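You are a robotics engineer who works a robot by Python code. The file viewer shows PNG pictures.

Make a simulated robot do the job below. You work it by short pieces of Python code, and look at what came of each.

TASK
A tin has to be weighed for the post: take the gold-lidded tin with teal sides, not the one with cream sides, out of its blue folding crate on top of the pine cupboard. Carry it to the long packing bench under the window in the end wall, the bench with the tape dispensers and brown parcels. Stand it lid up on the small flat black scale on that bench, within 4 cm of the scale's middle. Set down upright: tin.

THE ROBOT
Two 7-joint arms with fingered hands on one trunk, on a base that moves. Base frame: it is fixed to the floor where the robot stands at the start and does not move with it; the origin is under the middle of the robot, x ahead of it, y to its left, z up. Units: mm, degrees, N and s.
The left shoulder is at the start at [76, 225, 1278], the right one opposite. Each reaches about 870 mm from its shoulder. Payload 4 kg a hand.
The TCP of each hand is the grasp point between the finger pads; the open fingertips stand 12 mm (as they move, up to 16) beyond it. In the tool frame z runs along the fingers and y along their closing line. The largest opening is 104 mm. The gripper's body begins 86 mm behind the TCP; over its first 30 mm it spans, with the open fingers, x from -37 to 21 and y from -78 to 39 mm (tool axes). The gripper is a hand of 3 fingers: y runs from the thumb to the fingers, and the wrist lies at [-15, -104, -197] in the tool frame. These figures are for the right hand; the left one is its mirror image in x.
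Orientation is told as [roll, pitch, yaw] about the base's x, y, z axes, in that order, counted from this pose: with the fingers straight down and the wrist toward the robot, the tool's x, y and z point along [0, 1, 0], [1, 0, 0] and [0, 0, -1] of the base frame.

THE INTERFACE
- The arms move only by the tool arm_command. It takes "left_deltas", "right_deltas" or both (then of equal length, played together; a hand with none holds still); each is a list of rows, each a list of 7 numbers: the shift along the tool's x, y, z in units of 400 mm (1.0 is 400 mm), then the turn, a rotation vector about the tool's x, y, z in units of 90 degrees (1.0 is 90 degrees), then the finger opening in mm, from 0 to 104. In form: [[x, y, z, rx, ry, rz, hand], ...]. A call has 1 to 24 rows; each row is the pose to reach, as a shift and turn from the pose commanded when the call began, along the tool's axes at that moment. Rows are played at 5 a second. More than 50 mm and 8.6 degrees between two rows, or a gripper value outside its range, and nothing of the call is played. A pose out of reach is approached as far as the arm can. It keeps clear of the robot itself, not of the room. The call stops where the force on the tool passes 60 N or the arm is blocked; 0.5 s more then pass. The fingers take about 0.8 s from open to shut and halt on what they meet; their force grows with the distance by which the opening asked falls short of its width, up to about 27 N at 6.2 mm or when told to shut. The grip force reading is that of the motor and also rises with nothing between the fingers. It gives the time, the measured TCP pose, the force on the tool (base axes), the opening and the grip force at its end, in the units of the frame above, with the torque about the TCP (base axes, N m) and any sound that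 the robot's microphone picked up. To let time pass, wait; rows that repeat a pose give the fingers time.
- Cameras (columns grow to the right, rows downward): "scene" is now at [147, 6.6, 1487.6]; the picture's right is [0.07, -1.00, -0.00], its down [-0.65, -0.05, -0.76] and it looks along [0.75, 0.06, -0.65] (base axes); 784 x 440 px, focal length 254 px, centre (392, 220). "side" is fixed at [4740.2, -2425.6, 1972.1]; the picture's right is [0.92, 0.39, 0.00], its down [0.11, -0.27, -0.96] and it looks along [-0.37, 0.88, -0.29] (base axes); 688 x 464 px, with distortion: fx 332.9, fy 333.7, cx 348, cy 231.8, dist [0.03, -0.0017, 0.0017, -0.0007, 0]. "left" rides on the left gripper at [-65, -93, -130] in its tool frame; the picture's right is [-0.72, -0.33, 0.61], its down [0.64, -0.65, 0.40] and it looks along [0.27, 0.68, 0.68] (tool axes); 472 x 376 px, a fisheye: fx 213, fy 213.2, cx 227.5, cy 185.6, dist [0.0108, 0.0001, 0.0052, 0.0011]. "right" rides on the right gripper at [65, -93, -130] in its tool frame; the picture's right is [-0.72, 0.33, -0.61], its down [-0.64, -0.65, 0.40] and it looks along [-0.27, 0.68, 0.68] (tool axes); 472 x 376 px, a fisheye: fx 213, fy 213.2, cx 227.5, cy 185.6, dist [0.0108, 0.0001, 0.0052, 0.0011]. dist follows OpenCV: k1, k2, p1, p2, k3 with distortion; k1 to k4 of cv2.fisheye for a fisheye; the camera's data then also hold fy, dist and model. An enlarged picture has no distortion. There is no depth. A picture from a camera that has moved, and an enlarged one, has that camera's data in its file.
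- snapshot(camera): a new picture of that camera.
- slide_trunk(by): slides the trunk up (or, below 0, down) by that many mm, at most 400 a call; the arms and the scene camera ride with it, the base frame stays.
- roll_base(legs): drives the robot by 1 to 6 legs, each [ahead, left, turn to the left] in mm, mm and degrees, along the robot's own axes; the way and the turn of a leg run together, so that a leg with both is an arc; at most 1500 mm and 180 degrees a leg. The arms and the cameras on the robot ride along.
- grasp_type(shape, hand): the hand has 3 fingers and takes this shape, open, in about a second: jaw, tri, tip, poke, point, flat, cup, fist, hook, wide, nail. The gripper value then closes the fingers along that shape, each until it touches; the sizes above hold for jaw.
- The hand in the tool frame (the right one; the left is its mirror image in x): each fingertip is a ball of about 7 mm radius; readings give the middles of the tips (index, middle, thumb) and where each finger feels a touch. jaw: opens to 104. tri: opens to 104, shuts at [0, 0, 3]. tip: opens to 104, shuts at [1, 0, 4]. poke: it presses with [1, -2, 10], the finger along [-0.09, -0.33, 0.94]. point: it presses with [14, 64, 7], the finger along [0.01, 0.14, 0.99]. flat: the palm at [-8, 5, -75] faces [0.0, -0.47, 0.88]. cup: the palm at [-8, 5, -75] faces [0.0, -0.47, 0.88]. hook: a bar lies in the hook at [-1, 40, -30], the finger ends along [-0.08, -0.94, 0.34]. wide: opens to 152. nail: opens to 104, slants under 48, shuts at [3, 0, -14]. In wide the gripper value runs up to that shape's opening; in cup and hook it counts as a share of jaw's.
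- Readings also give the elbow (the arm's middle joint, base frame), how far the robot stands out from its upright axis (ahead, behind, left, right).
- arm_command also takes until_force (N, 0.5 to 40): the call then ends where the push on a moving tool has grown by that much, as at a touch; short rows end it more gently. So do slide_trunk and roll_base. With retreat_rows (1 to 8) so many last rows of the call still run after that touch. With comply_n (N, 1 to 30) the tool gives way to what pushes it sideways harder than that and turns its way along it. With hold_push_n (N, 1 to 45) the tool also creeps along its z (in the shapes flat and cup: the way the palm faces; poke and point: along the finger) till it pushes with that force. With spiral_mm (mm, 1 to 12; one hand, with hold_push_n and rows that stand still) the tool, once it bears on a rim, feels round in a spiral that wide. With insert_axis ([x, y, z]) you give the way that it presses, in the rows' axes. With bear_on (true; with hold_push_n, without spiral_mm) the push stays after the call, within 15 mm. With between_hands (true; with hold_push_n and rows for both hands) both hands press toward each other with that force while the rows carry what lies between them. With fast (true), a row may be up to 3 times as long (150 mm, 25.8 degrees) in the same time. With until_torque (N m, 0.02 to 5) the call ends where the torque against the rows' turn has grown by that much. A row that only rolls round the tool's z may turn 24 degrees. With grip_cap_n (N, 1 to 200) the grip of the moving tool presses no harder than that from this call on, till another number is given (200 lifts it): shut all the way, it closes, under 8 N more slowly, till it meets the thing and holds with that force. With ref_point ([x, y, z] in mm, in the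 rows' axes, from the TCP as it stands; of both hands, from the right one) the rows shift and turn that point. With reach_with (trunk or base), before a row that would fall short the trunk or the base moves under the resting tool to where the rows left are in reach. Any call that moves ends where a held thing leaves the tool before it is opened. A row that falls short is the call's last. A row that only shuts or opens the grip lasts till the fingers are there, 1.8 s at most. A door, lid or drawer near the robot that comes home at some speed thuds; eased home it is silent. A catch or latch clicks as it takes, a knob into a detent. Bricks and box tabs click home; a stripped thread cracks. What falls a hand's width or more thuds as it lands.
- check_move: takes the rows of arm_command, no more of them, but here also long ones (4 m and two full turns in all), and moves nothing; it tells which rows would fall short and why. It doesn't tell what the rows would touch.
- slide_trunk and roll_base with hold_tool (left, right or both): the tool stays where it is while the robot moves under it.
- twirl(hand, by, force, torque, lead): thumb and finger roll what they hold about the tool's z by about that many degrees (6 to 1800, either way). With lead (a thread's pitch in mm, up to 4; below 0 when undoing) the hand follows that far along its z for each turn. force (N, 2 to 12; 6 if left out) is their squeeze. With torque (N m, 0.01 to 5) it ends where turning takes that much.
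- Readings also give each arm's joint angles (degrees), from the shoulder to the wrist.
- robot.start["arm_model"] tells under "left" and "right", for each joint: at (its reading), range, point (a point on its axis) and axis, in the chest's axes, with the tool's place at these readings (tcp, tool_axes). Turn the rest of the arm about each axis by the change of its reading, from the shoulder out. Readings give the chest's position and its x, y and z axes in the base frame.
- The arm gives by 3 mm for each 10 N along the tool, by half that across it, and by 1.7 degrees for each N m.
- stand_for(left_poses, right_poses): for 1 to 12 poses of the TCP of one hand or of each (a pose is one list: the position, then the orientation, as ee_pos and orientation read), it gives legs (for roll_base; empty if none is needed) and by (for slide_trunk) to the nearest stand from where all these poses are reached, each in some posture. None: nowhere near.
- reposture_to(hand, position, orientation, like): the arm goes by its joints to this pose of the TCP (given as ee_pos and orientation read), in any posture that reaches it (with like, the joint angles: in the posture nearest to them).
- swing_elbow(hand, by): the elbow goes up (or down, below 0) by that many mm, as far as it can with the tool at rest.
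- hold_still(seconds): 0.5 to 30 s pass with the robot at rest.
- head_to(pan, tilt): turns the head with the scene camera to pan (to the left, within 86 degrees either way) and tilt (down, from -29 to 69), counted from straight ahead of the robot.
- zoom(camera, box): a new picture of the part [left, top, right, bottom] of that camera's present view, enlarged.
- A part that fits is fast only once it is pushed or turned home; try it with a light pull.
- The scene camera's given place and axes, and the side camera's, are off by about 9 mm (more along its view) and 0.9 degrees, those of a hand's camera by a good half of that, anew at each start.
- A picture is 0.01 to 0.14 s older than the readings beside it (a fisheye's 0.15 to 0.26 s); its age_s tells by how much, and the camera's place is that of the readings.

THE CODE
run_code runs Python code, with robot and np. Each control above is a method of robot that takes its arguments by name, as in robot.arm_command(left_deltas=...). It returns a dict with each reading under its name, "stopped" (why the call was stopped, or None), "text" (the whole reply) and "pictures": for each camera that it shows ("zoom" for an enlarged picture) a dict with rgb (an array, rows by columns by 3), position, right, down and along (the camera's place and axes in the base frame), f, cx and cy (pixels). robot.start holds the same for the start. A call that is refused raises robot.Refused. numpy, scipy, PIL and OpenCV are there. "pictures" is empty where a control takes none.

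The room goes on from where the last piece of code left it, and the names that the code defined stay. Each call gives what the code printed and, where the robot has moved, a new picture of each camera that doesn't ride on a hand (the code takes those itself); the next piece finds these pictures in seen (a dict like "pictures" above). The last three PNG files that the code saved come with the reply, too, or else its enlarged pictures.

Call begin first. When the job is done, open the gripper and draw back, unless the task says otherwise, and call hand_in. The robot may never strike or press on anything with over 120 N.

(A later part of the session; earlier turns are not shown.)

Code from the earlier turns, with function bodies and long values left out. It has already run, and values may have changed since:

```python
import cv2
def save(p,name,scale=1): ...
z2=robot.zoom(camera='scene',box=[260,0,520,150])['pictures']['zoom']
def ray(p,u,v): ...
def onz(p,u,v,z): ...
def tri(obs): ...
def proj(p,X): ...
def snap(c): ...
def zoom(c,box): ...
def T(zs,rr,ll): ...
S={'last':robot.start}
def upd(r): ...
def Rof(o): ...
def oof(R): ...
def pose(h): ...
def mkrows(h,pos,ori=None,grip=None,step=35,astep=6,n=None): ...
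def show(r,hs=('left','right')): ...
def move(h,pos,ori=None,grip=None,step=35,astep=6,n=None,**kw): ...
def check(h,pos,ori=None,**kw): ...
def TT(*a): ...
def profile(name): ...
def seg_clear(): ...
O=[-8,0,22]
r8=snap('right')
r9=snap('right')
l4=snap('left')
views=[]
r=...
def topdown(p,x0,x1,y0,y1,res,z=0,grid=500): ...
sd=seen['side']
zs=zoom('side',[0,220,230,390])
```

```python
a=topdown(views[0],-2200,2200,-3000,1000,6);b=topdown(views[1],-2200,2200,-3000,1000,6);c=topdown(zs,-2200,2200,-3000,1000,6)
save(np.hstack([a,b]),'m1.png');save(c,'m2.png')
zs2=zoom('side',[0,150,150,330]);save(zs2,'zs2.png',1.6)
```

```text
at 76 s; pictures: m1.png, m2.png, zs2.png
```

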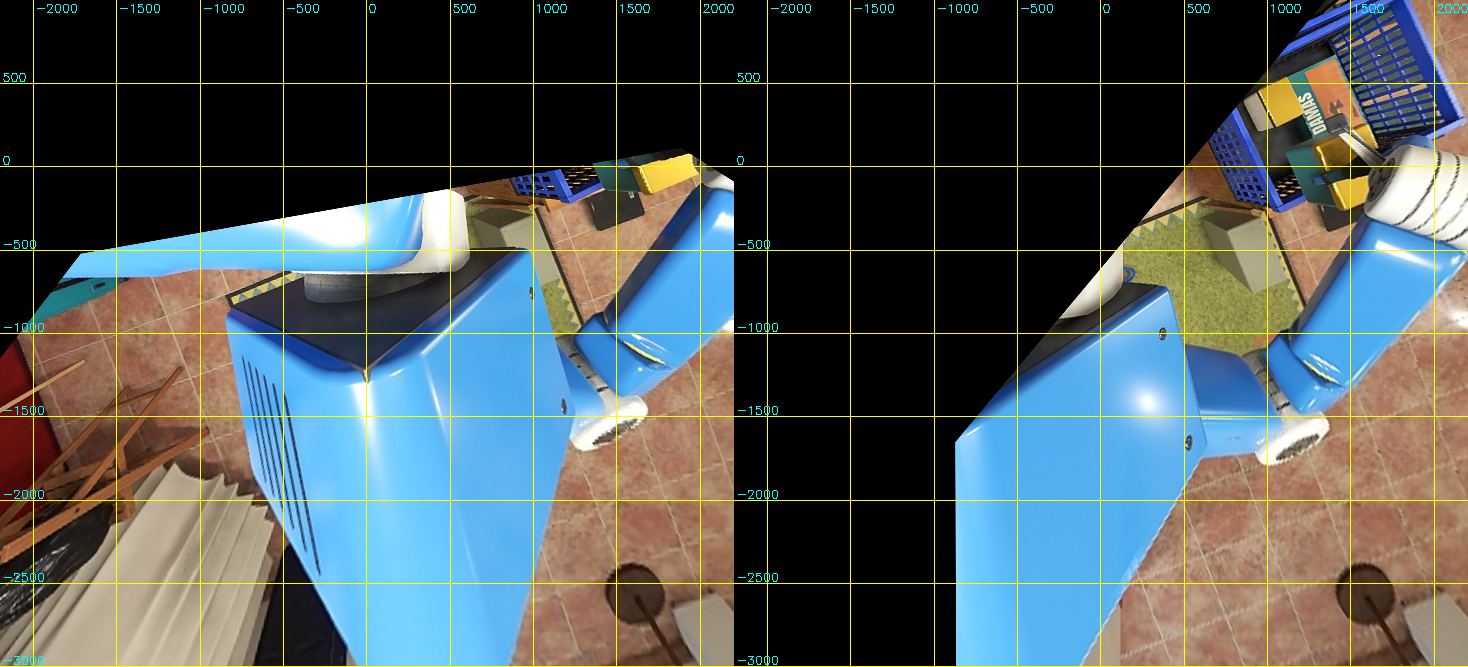

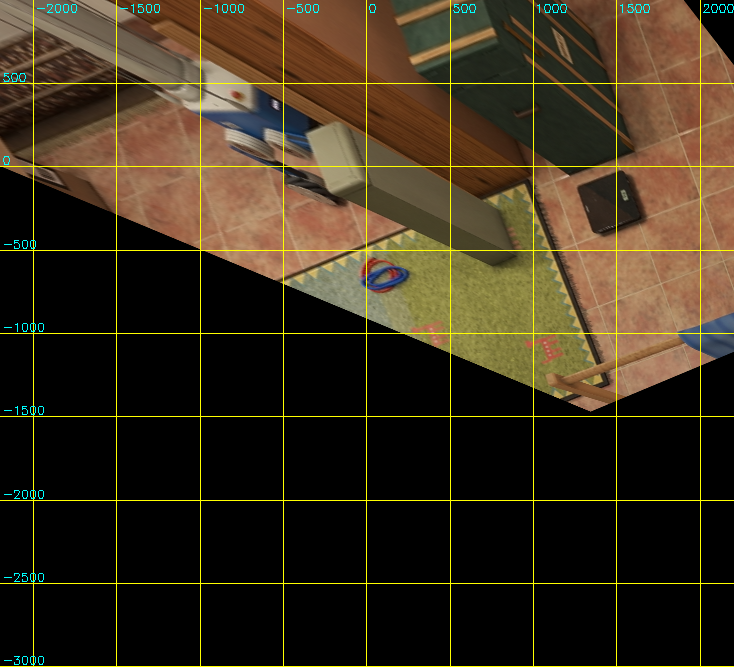

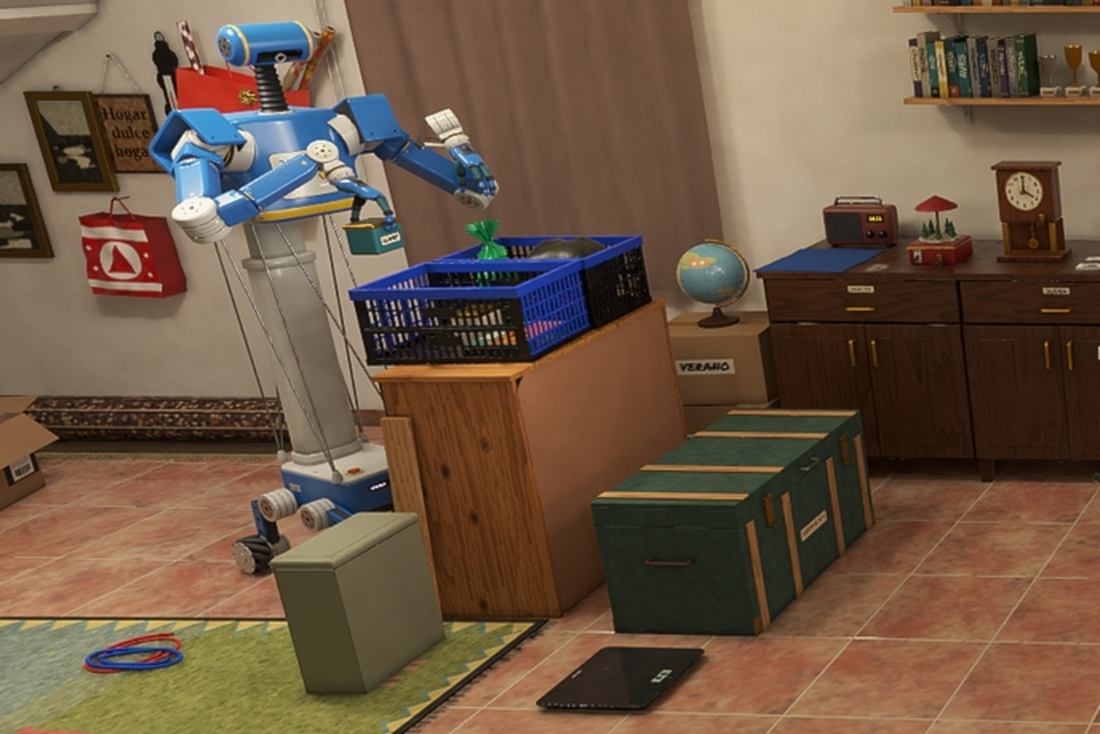

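```python
def drive(legs,**kw):
    r=upd(robot.roll_base(legs=legs,**kw));print('t',r['time'],'stopped',r['stopped'],'base',r['robot x, y, heading'],'out',r['stands out'],'w',r['right_grip_width'],'touch',r.get('right_touch'),'F',r['right_force'],[ (k,r[k]) for k in r if 'sound' in k or 'heard' in k]);return r
g0=snap('right')
r=drive([[-450,-50,0]])
g1=snap('right')
def crop(p): return cv2.resize(p['rgb'][130:320,105:290],None,fx=3,fy=3,interpolation=cv2.INTER_CUBIC)
save(np.hstack([crop(r8),crop(r9),crop(g1)]),'g.png')
upd(robot.head_to(pan=-35,tilt=55))
```

```text
t 79.9 stopped None base [-450.5, -49.0, -0.1] out [570.0, 337.0, 499.0, 449.0] w 90.2 touch [[6.8, 43.6, -16.0], [-11.2, 43.4, 4.4], [1.2, -45.5, -15.1]] F [0.7, 0.3, -2.6] []
at 81 s; pictures: scene, side, g.png
```

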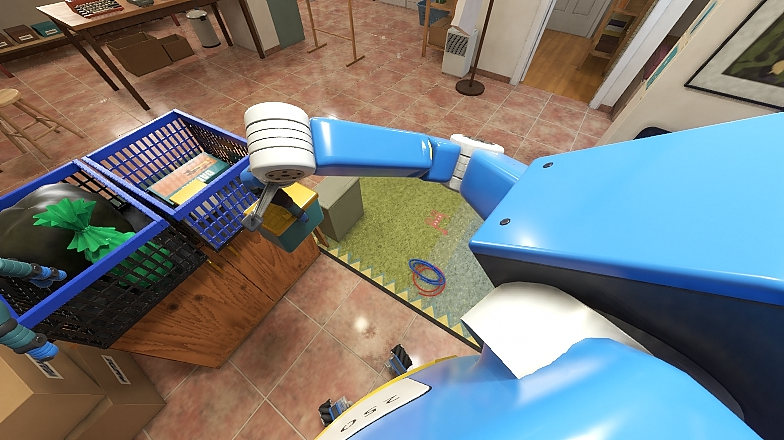

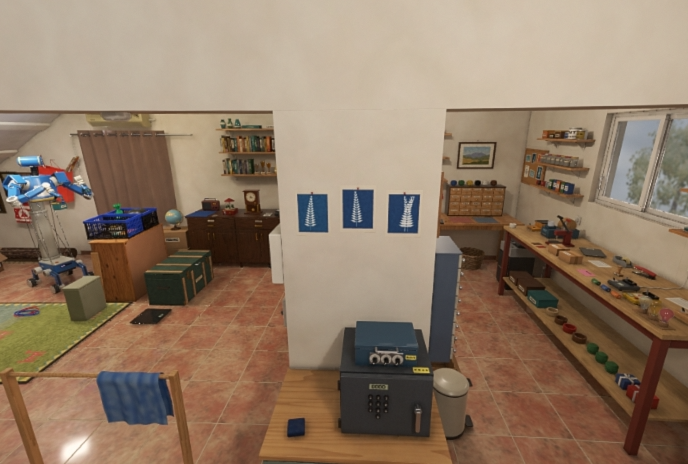

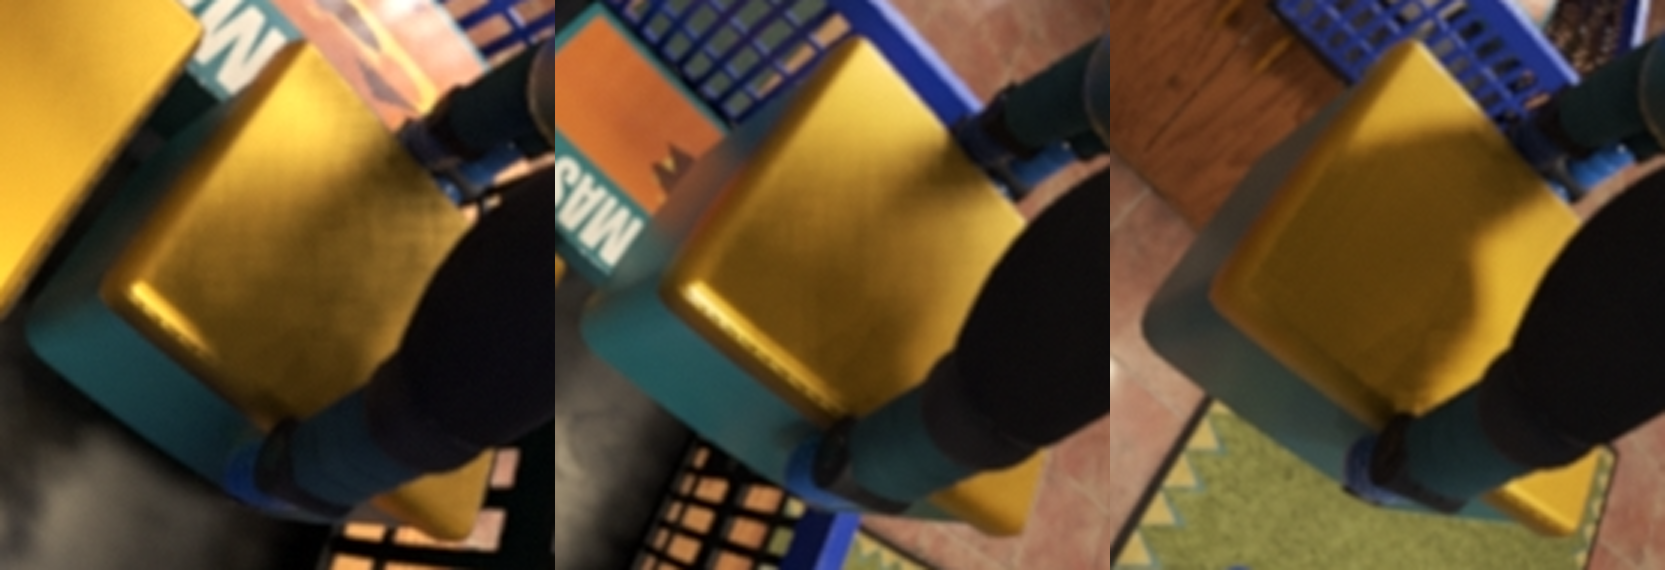

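```python
r=upd(robot.swing_elbow(hand='left',by=-80));show(r)
r=upd(robot.swing_elbow(hand='right',by=-80));show(r)
r=drive([[0,0,-70]])
r=upd(robot.head_to(pan=0,tilt=50));s=snap('scene')
save(topdown(s,-2200,2200,-3000,1000,5),'m1.png')
```

```text
t 82.2 stopped None base [-450.4, -49.0, -0.1] chest [-449.2, -49.2, 1355.3] out [570.0, 337.0, 487.0, 448.0]
  left [15.3, 209.6, 1190.5] [0.0, 0.2, -0.1] F [0.1, -0.1, -0.6] T [0.02, 0.0, 0.03] w 103.8 gf 0.0 elb [-234.8, 359.4, 1136.2] q [21.9, 37.3, 4.8, 137.3, 38.6, -115.4, 30.6]
  right [45.9, -110.6, 1149.6] [-8.1, -0.1, 21.9] F [-0.4, 0.2, -2.1] T [0.01, 0.02, 0.0] w 90.0 gf 27.1 elb [-123.4, -424.6, 1217.6] q [48.6, 39.1, -42.4, 127.7, 36.6, -99.8, 46.6]
t 83.4 stopped None base [-450.4, -48.9, -0.1] chest [-449.5, -49.2, 1355.5] out [570.0, 337.0, 489.0, 379.0]
  left [15.0, 210.8, 1189.3] [-0.1, 0.2, -0.1] F [0.3, 0.0, 0.0] T [-0.02, 0.0, -0.03] w 103.8 gf 0.1 elb [-232.2, 360.5, 1138.3] q [21.8, 37.4, 4.7, 137.3, 38.5, -115.2, 30.6]
  right [45.2, -109.5, 1150.5] [-8.1, 0.0, 21.9] F [0.0, -0.1, -1.9] T [-0.02, -0.04, 0.02] w 89.9 gf 27.1 elb [-158.1, -357.1, 1138.2] q [36.8, 22.2, -29.0, 127.0, 21.9, -109.8, 27.9]
t 86.7 stopped None base [-456.2, -48.3, -70.5] out [570.0, 346.0, 487.0, 381.0] w 91.6 touch [[7.1, 42.3, -16.3], [-10.4, 42.8, 4.1], [0.6, -44.8, -14.2]] F [0.7, 0.9, -1.6] []
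at 88 s; pictures: scene, side, m1.png
```

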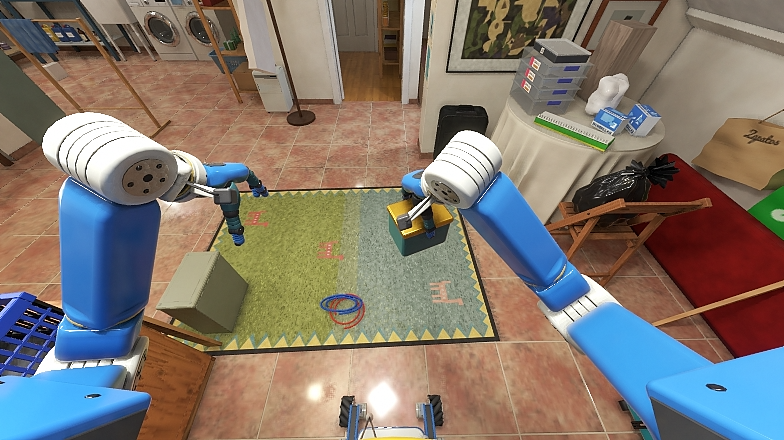

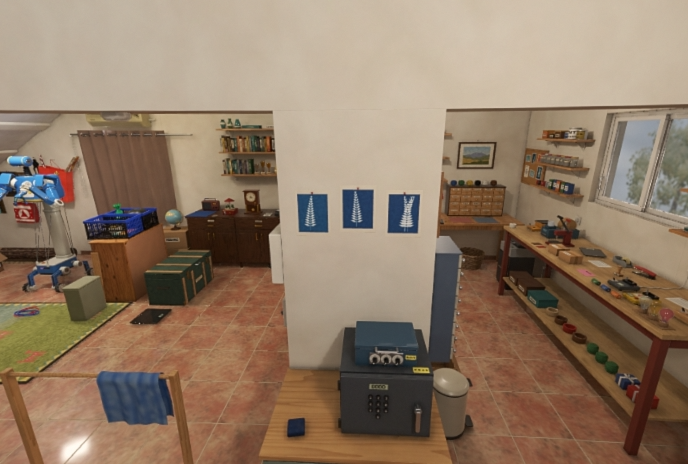

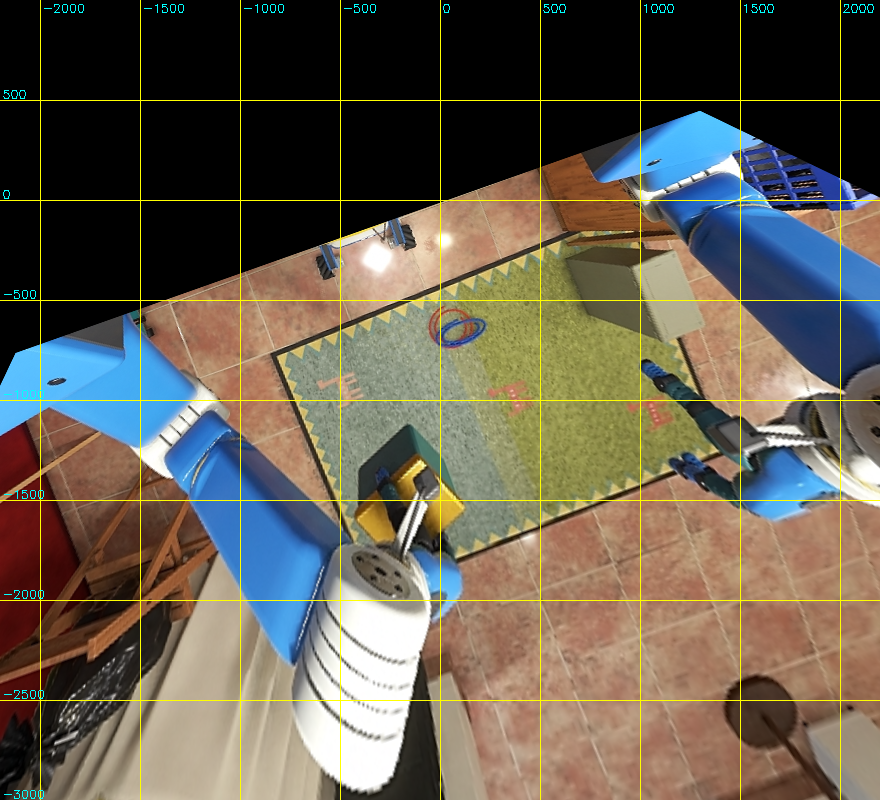

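```python
r=drive([[150,-270,0],[1130,0,0],[0,0,80]])
r=upd(robot.head_to(pan=0,tilt=35));s=snap('scene')
save(topdown(s,-500,6500,-3000,3000,7),'m1.png')
g2=snap('right');save(np.hstack([crop(r8),crop(g1),crop(g2)]),'g.png');print(r['right_fingertips'],r['right_touch'])
```

```text
t 98.9 stopped None base [-278.6, -1351.3, 9.0] out [569.0, 343.0, 489.0, 381.0] w 91.3 touch [[7.4, 42.7, -14.6], [-10.5, 43.3, 4.4], [1.2, -45.4, -13.7]] F [0.6, 0.2, -1.2] []
[[5.4, 55.3, 3.2], [-11.2, 47.2, 7.3], [-0.4, -49.6, 4.0]] [[6.9, 42.6, -14.7], [-10.7, 42.7, 4.0], [0.4, -44.8, -13.7]]
at 100 s; pictures: scene, side, m1.png, g.png
```

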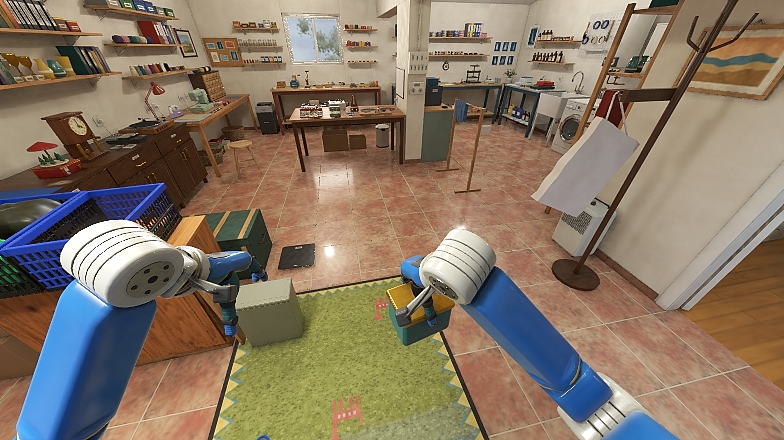

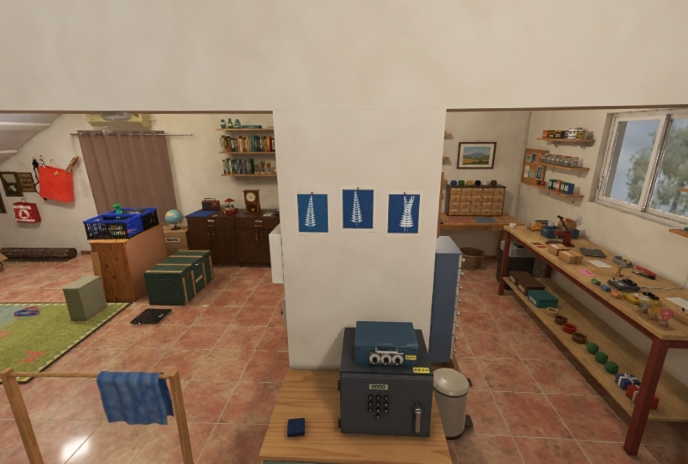

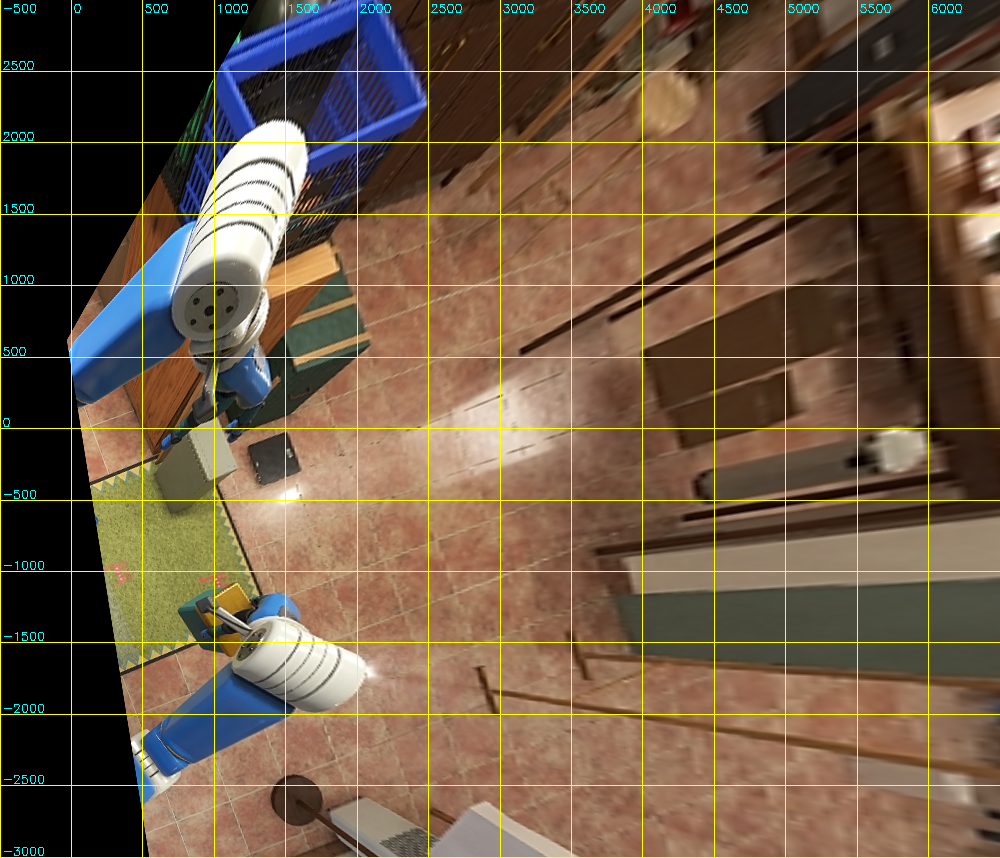

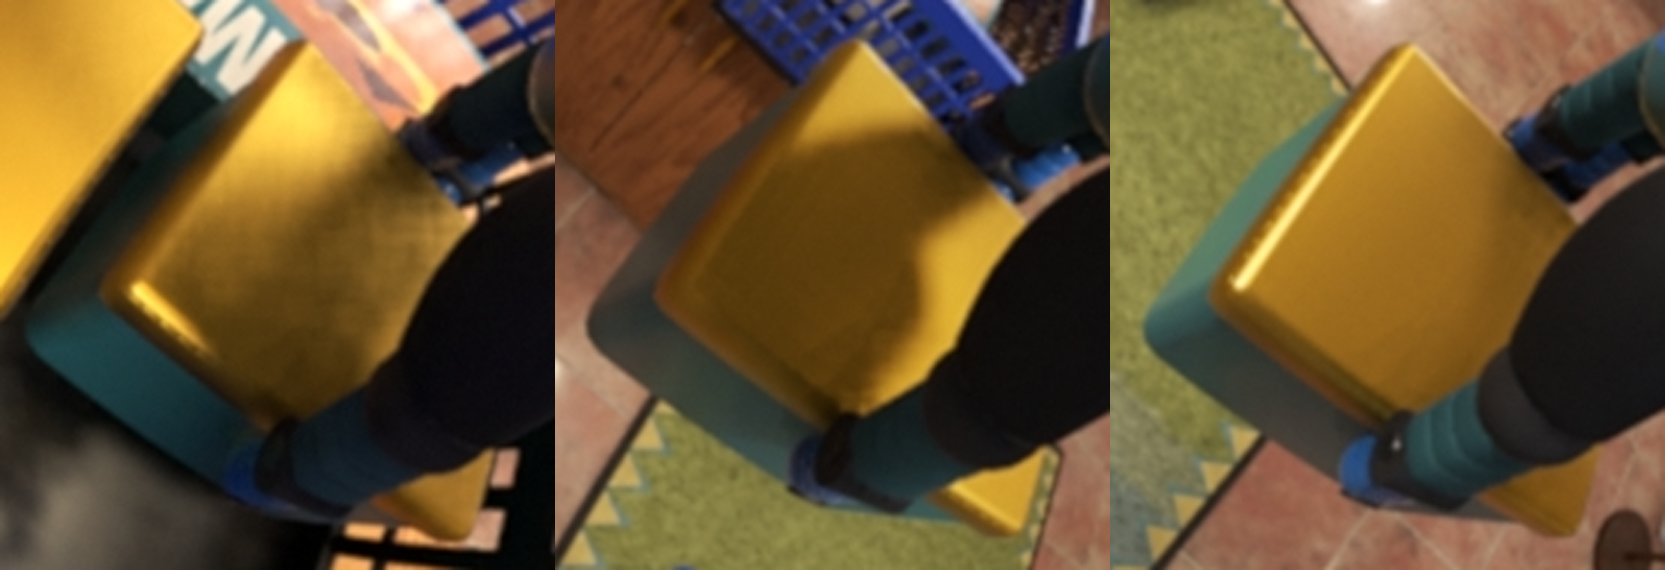

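```python
sA=s
zA1=zoom('scene',[180,80,360,200]);save(zA1,'a1.png',1.5)
zA2=zoom('scene',[370,60,600,210]);save(zA2,'a2.png',1.5)
zs3=zoom('side',[400,200,688,464]);save(zs3,'a3.png',1.5)
```

```text
at 100 s; pictures: a1.png, a2.png, a3.png
```

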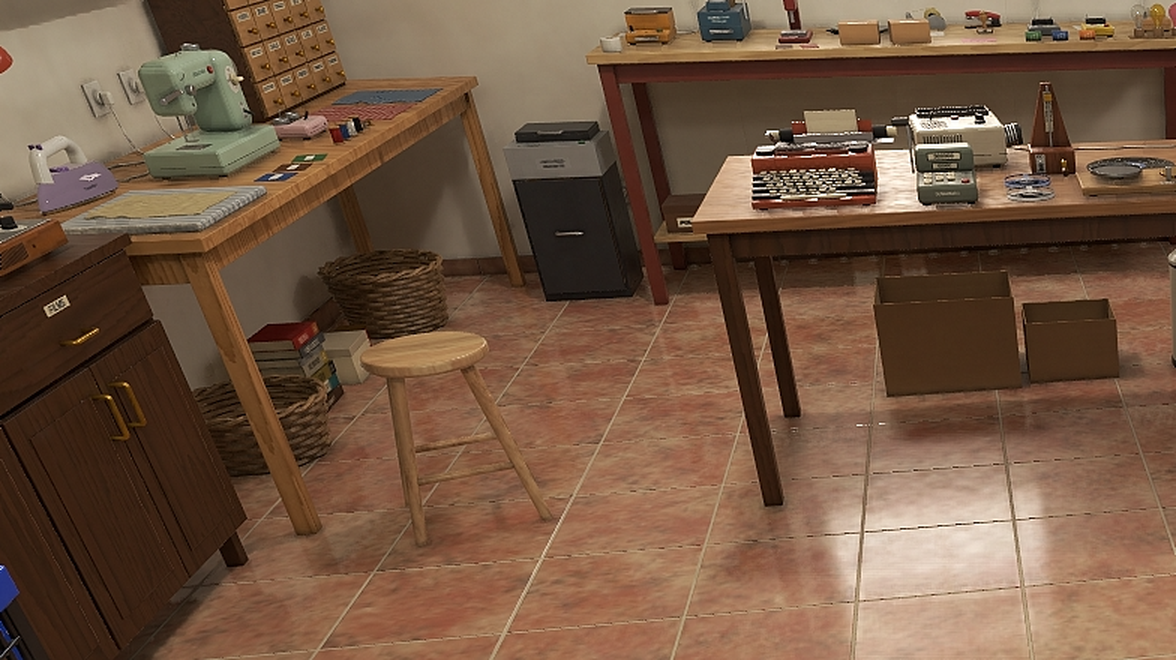

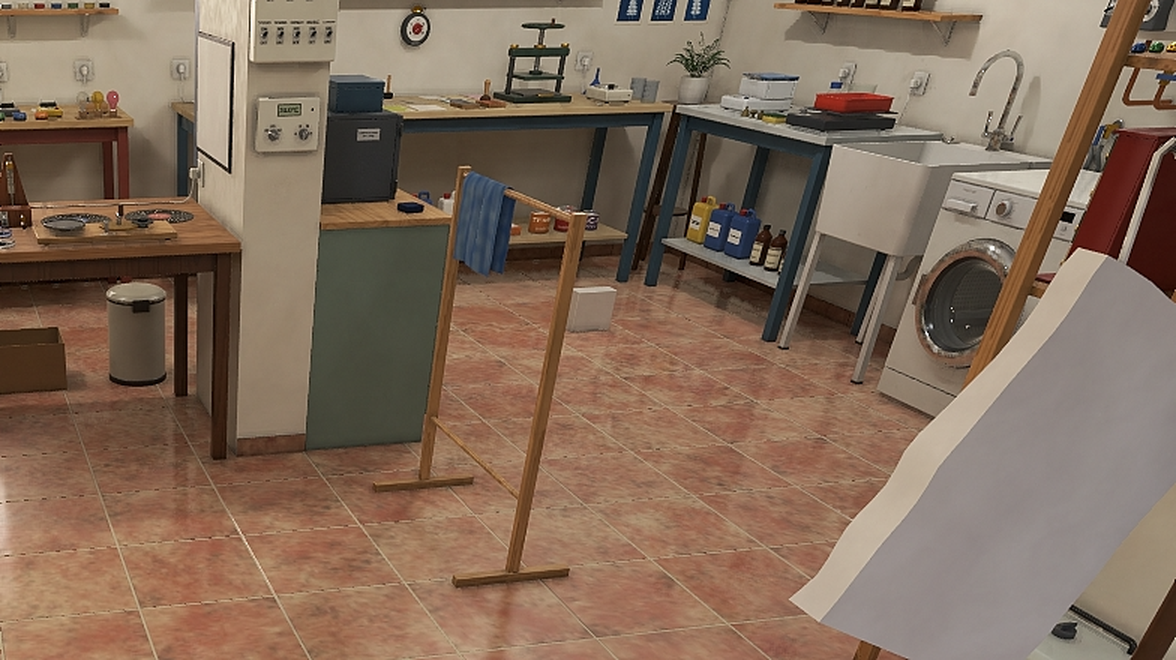

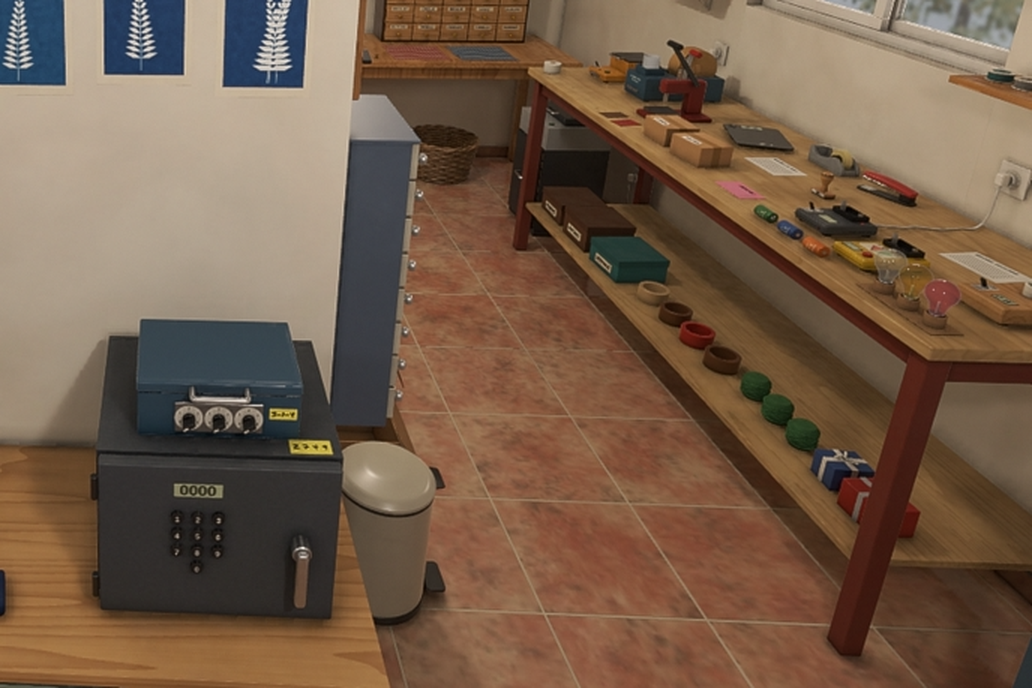

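```python
def fl(p,u,v,z=0,s=1.5): return onz(p,u/s,v/s,z)
a=fl(zA1,872,425);b=fl(zA1,853,655);c=fl(zA1,640,368);d=fl(zA1,493,657)
print('tile dir',np.degrees(np.arctan2(*(a-b)[1::-1])),np.degrees(np.arctan2(*(c-d)[1::-1])))
TH=np.radians(20.8);Rm=np.array([[np.cos(TH),np.sin(TH),0],[-np.sin(TH),np.cos(TH),0],[0,0,1]])
def rm(X): return (Rm@np.array(X,float)).round()
pts={'stool leg R':fl(zA1,549,519),'stool leg N':fl(zA1,423,545),'stool leg far':fl(zA1,409,503),'table NL':fl(zA1,773,504),'table FL':fl(zA1,793,416),'desk leg':fl(zA1,308,533),'desk far leg':fl(zA1,519,286),'bench L':fl(zA1,662,304),'bench L back':fl(zA1,681,269),'shredder':fl(zA1,632,297),'box L':fl(zA1,888,396),'box R':fl(zA1,1118,377),
'table NR':fl(zA2,218,458),'pillar':fl(zA2,238,455),'green cab R':fl(zA2,425,442),'rack1a':fl(zA2,375,492),'rack1b':fl(zA2,472,484),'rack2a':fl(zA2,454,587),'rack2b':fl(zA2,568,576),'bin':fl(zA2,137,384),'white box':fl(zA2,590,331),'washer':fl(zA2,878,392),'washer2':fl(zA2,935,417),'sink leg':fl(zA2,783,348),'blue bench leg':fl(zA2,622,282),
's bench L':fl(zs3,520,250),'s bench R':fl(zs3,848,655),'s bin':fl(zs3,392,622),'s pedal':fl(zs3,440,590)}
for k,X in pts.items(): print(k,X.round(),rm(X))
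print('robot',rm([-279,-1351,0]))
X=tri([(zA1,692/1.5,222/1.5),(z2,299,266)]);print('table corner',X,rm(X[0]))
X=tri([(zA1,586/1.5,55/1.5),(zs3,529/1.5,68/1.5),(z2,126,160)]);print('bench corner',X,rm(X[0]))
X=tri([(zA2,133/1.5,119/1.5),(zs3,928/1.5,349/1.5),(z2,495,144)]);print('bench corner R',X,rm(X[0]))
X=tri([(zA1,424/1.5,350/1.5),(z2,116,356)]);print('stool',X,rm(X[0]))
```

```text
tile dir 20.13101330709239 19.80318653543256
stool leg R [2947. 1070.    0.] [3135.  -46.    0.]
stool leg N [2752. 1300.    0.] [3034.  238.    0.]
stool leg far [2980. 1502.    0.] [3319.  346.    0.]
table NL [3131.  526.    0.] [3113. -620.    0.]
table FL [3751.  749.   -0.] [3773. -632.   -0.]
desk leg [2769. 1640.    0.] [3171.  550.    0.]
desk far leg [4882. 2389.    0.] [5412.  499.    0.]
bench L [4755. 1723.    0.] [5057.  -78.    0.]
bench L back [5202. 1882.    0.] [5532.  -88.    0.]
shredder [4819. 1880.    0.] [5172.   46.    0.]
box L [3964.  524.   -0.] [3891. -918.   -0.]
box R [4252. -158.    0.] [ 3918. -1658.     0.]
table NR [3643. -868.    0.] [ 3097. -2105.     0.]
pillar [3682. -936.    0.] [ 3110. -2182.     0.]
green cab R [ 3914. -1606.     0.] [ 3089. -2891.     0.]
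rack1a [ 3438. -1430.     0.] [ 2707. -2558.     0.]
rack1b [ 3557. -1758.     0.] [ 2701. -2906.     0.]
rack2a [ 2811. -1666.     0.] [ 2036. -2556.     0.]
rack2b [ 2932. -2001.     0.] [ 2030. -2912.     0.]
bin [4365. -434.    0.] [ 3926. -1956.     0.]
white box [ 5424. -2402.     0.] [ 4218. -4172.     0.]
washer [ 4754. -3453.     0.] [ 3218. -4916.     0.]
washer2 [ 4489. -3574.     0.] [ 2927. -4935.     0.]
sink leg [ 5300. -3229.     0.] [ 3808. -4900.     0.]
blue bench leg [ 6351. -2693.     0.] [ 4981. -4772.     0.]
s bench L [5043. 1805.    0.] [5356. -104.    0.]
s bench R [5752. -194.    0.] [ 5308. -2224.     0.]
s bin [4708. -529.    0.] [ 4213. -2167.     0.]
s pedal [4815. -379.   -0.] [ 4366. -2064.    -0.]
robot [ -741. -1164.     0.]
table corner (array([3168.767,  600.179,  727.183]), [7.5, 7.5]) [3175. -564.  727.]
bench corner (array([4975.158, 1908.487,  828.097]), [23.7, 35.5, 21.5]) [5329.   17.  828.]
bench corner R (array([5733.022, -177.88 ,  822.43 ]), [19.1, 25.1, 16.7]) [ 5296. -2202.   822.]
stool (array([3025.499, 1331.532,  422.072]), [9.1, 9.1]) [3301.  170.  422.]
at 100 s; pictures: none, as the robot has not moved
```

```python
def base(): 
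    x,y,h=S['last']['robot x, y, heading'];return np.array([x,y,0.]),h
def rbase():
    p,h=base();return rm(p)[:2],round(h-20.8,1)
def legto(p,h,a,b,hd=None):
    # straight leg from (p,h) to room point a,b
    T_=Rm.T@np.array([a,b,0.]);d=T_-p;c,s_=np.cos(np.radians(h)),np.sin(np.radians(h))
    return [float(d[0]*c+d[1]*s_),float(-d[0]*s_+d[1]*c),0.]
r=drive([[1200,0,0],[900,0,0]]);print(rbase())
r=upd(robot.head_to(pan=0,tilt=62));sB=snap('scene');save(sB,'b0.png',1.5)
r=upd(robot.head_to(pan=-45,tilt=25));sC=snap('scene');save(sC,'b1.png',1.5)
r=upd(robot.head_to(pan=45,tilt=25));sD=snap('scene');zD=zoom('scene',[260,120,520,320]);save(zD,'b2.png',1.5)
```

```text
t 111.2 stopped None base [1799.6, -1021.4, 8.6] out [570.0, 330.0, 482.0, 387.0] w 91.6 touch [[6.3, 43.1, -14.7], [-10.1, 42.9, 3.5], [1.3, -45.2, -14.6]] F [0.2, -1.1, -1.4] []
(array([ 1320., -1594.]), -12.2)
at 116 s; pictures: scene, side, b0.png, b1.png, b2.png
```

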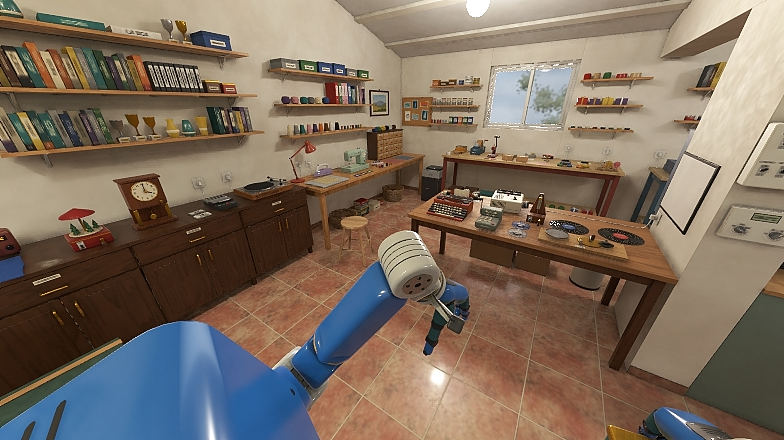

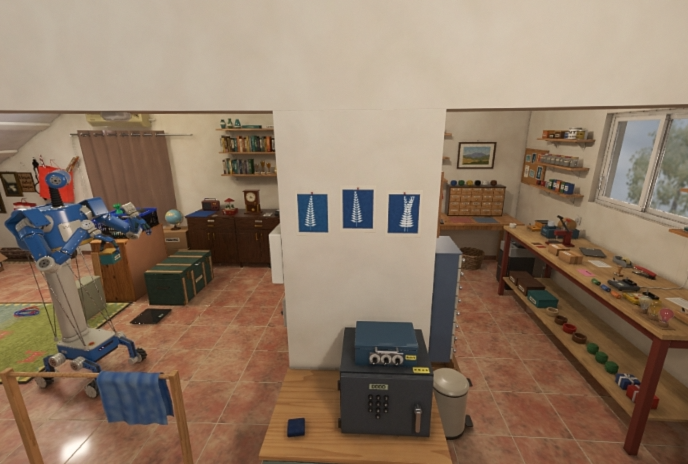

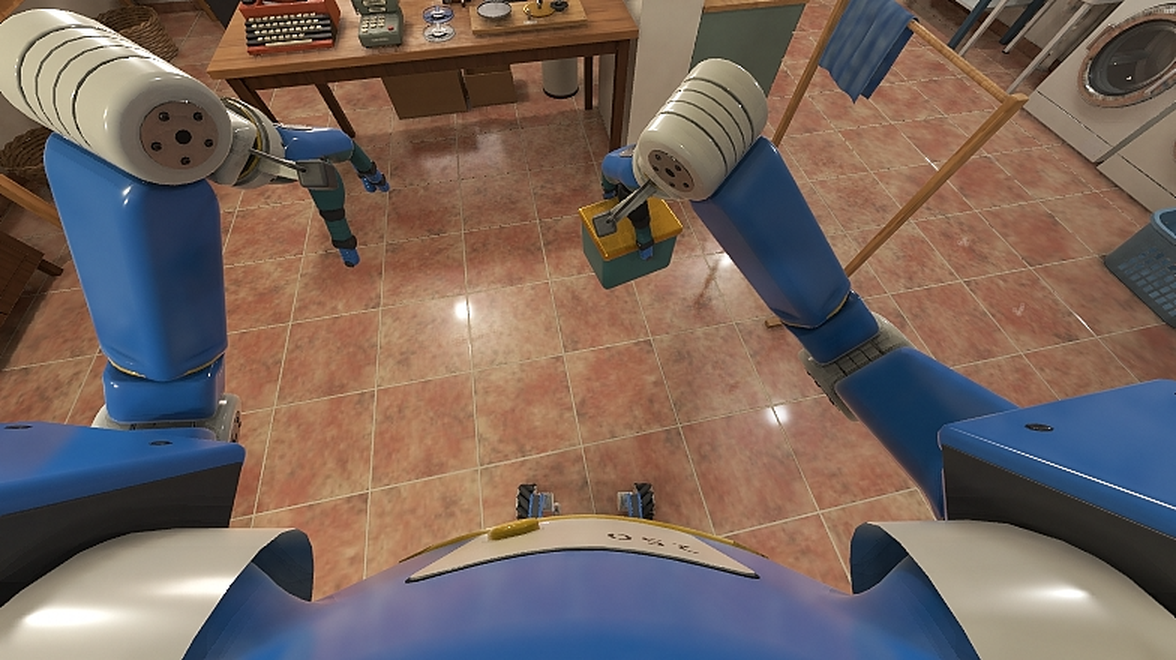

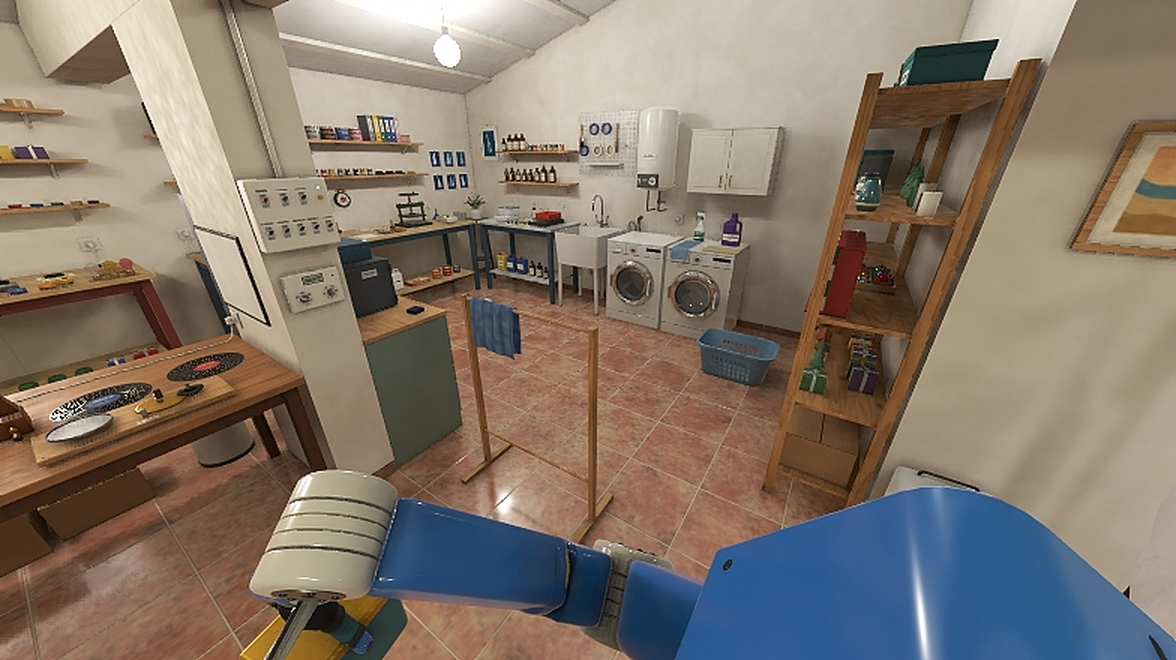

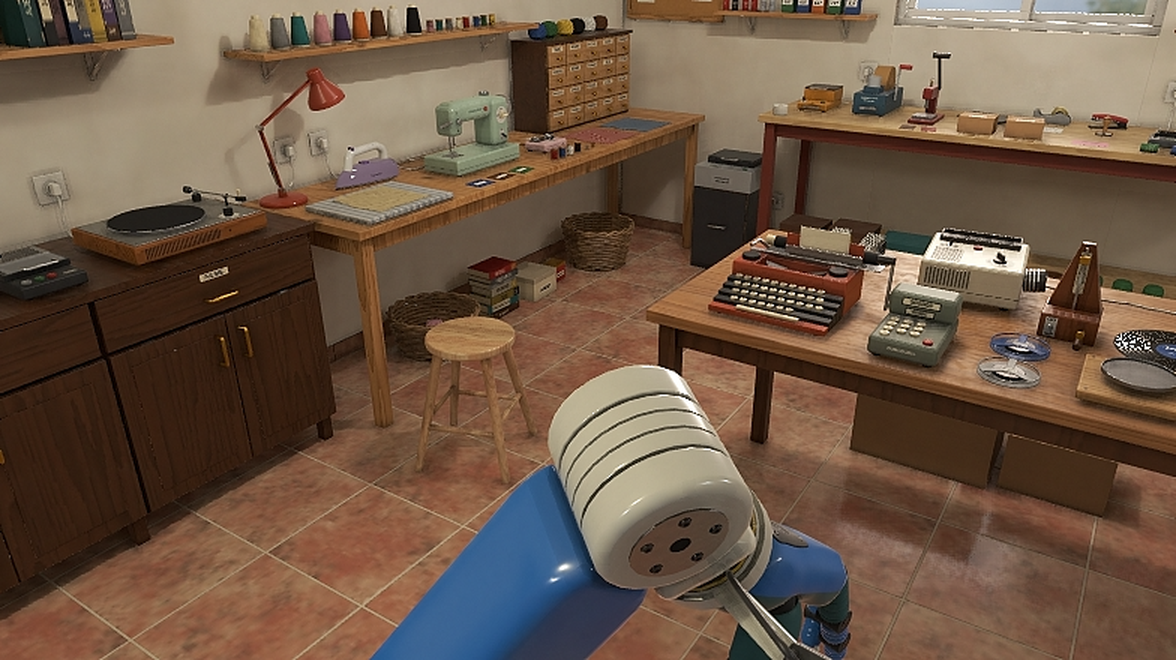

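```python
print(S['last']['right_touch'])
wl=fl(sB,516,500,75);wr=fl(sB,655,500,75);print('wheels',np.linalg.norm(wl-wr),wl,wr)
wf=fl(sB,527,484,75);p,h=base();print('front',(wf-p)@np.array([np.cos(np.radians(h)),np.sin(np.radians(h)),0]))
pts={'stool1':fl(zD,419,471),'stool2':fl(zD,507,483),'stool3':fl(zD,532,436),'stool4':fl(zD,454,425),'table FL':fl(zD,758,443),'table top corner':fl(zD,646,311,735),'desk leg':fl(zD,384,426),'box':fl(zD,851,449),
'rack foot near right':fl(sC,611,497),'rack foot near left':fl(sB,768,325),'rack far left':fl(sC,464,482),'rack far right':fl(sC,510,446),'shelving leg':fl(sC,767,490),'shelving leg2':fl(sC,850,512),'basket':fl(sC,752,387),'basket2':fl(sC,703,374),'cab':fl(sC,462,426),'cab2':fl(sC,398,468),'washer':fl(sC,660,330),'washerL':fl(sC,605,318),'table NR':fl(sB,617,150)}
for k,X in pts.items(): print(k,X.round(),rm(X))
X=tri([(sC,594/1.5,329/1.5),(zA2,580/1.5,213/1.5),(sB,1022/1.5,97/1.5)]);print('rack top',X,rm(X[0]))
X=tri([(zD,646/1.5,311/1.5),(zA1,692/1.5,222/1.5),(z2,299,266)]);print('table corner',X,rm(X[0]))
X=tri([(zD,507/1.5,483/1.5),(zA1,549/1.5,519/1.5)]);print('stool leg',X,rm(X[0]))
```

```text
[[7.5, 43.0, -14.6], [-11.3, 42.8, 3.8], [1.6, -44.9, -14.4]]
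wheels 488.61472814745895 [1986.618 -736.841   75.   ] [ 2059.418 -1220.002    75.   ]
front 279.8795297748971
stool1 [2817. 1277.    0.] [3087.  193.    0.]
stool2 [3016. 1046.    0.] [3191.  -93.    0.]
stool3 [3233. 1236.    0.] [3461.    8.    0.]
stool4 [3046. 1466.    0.] [3368.  289.    0.]
table FL [3841.  730.    0.] [3850. -682.    0.]
table top corner [3177.  566.  735.] [3171. -600.  735.]
desk leg [2839. 1610.    0.] [3226.  497.    0.]
box [4071.  513.    0.] [3988. -966.    0.]
rack foot near right [ 2994. -2002.     0.] [ 2088. -2935.     0.]
rack foot near left [ 2883. -1697.     0.] [ 2093. -2610.     0.]
rack far left [ 3534. -1433.     0.] [ 2795. -2594.     0.]
rack far right [ 3640. -1752.    -0.] [ 2780. -2931.    -0.]
shelving leg [ 2547. -2687.     0.] [ 1427. -3416.     0.]
shelving leg2 [ 2231. -2890.     0.] [ 1060. -3494.     0.]
basket [ 3145. -3498.     0.] [ 1698. -4386.     0.]
basket2 [ 3481. -3351.     0.] [ 2064. -4369.     0.]
cab [ 3990. -1586.     0.] [ 3167. -2899.     0.]
cab2 [ 3848. -1172.     0.] [ 3181. -2462.     0.]
washer [ 4263. -3679.     0.] [ 2679. -4953.     0.]
washerL [ 4819. -3427.     0.] [ 3288. -4915.     0.]
table NR [3990. -871.    0.] [ 3420. -2231.     0.]
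rack top (array([ 2943.736, -1844.711,  1006.853]), [1.4, 15.4, 14.8]) [ 2097. -2770.  1007.]
table corner (array([3208.432,  611.826,  715.448]), [7.5, 11.7, 9.9]) [3217. -567.  715.]
stool leg (array([3070.524, 1156.098,  -72.411]), [13.2, 13.2]) [3281.  -10.  -72.]
at 116 s; pictures: none, as the robot has not moved
```

```python
def rel(x,y,z):
    p,h=base();c,s_=np.cos(np.radians(h)),np.sin(np.radians(h));return p+np.array([c*x-s_*y,s_*x+c*y,z])
p,h=base()
r=move('right',rel(480,-110,1050),[-8,0,h+10],step=25)
r=upd(robot.swing_elbow(hand='right',by=-80));show(r,('right',))
r=drive([[0,0,-58]]);print(rbase())
r=upd(robot.head_to(pan=0,tilt=35));sE=snap('scene');save(sE,'b0.png',1.5)
def topdown_room(p,a0,a1,b0,b1,res,z=0,grid=500):
    q=dict(p)
    for k in ('position','right','down','along'): q[k]=Rm@p[k]
    return topdown(q,a0,a1,b0,b1,res,z,grid)
save(topdown_room(sE,0,4500,-5000,-1000,5),'m1.png')
```

```text
t 117.8 stopped None base [1799.6, -1021.6, 8.6] chest [1805.9, -1018.8, 1356.4] out [549.0, 331.0, 487.0, 426.0]
  right [2290.1, -1057.5, 1048.3] [-8.0, 0.0, 18.7] F [-0.2, -2.0, -2.4] T [-0.02, -0.01, 0.01] w 92.7 gf 27.0 elb [2064.6, -1336.6, 1096.4] q [20.3, 27.8, -33.7, 128.9, 9.0, -99.7, 35.0]
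t 118.8 stopped None base [1799.6, -1021.6, 8.6] chest [1805.4, -1018.3, 1357.1] out [549.0, 331.0, 488.0, 325.0]
  right [2289.7, -1057.6, 1049.4] [-7.9, 0.1, 18.7] F [0.2, -0.4, -1.6] T [0.0, 0.0, 0.01] w 92.8 gf 27.1 elb [1998.4, -1251.2, 1048.2] q [10.8, 8.7, -22.7, 128.3, -4.8, -100.4, 13.1]
t 121.7 stopped None base [1803.9, -1023.8, -50.4] out [549.0, 336.0, 487.0, 327.0] w 92.8 touch [[6.5, 43.4, -15.2], [-10.8, 43.1, 4.3], [0.8, -43.6, -12.8]] F [-0.5, 0.2, -2.4] []
(array([ 1323., -1598.]), -71.2)
at 123 s; pictures: scene, side, b0.png, m1.png
```

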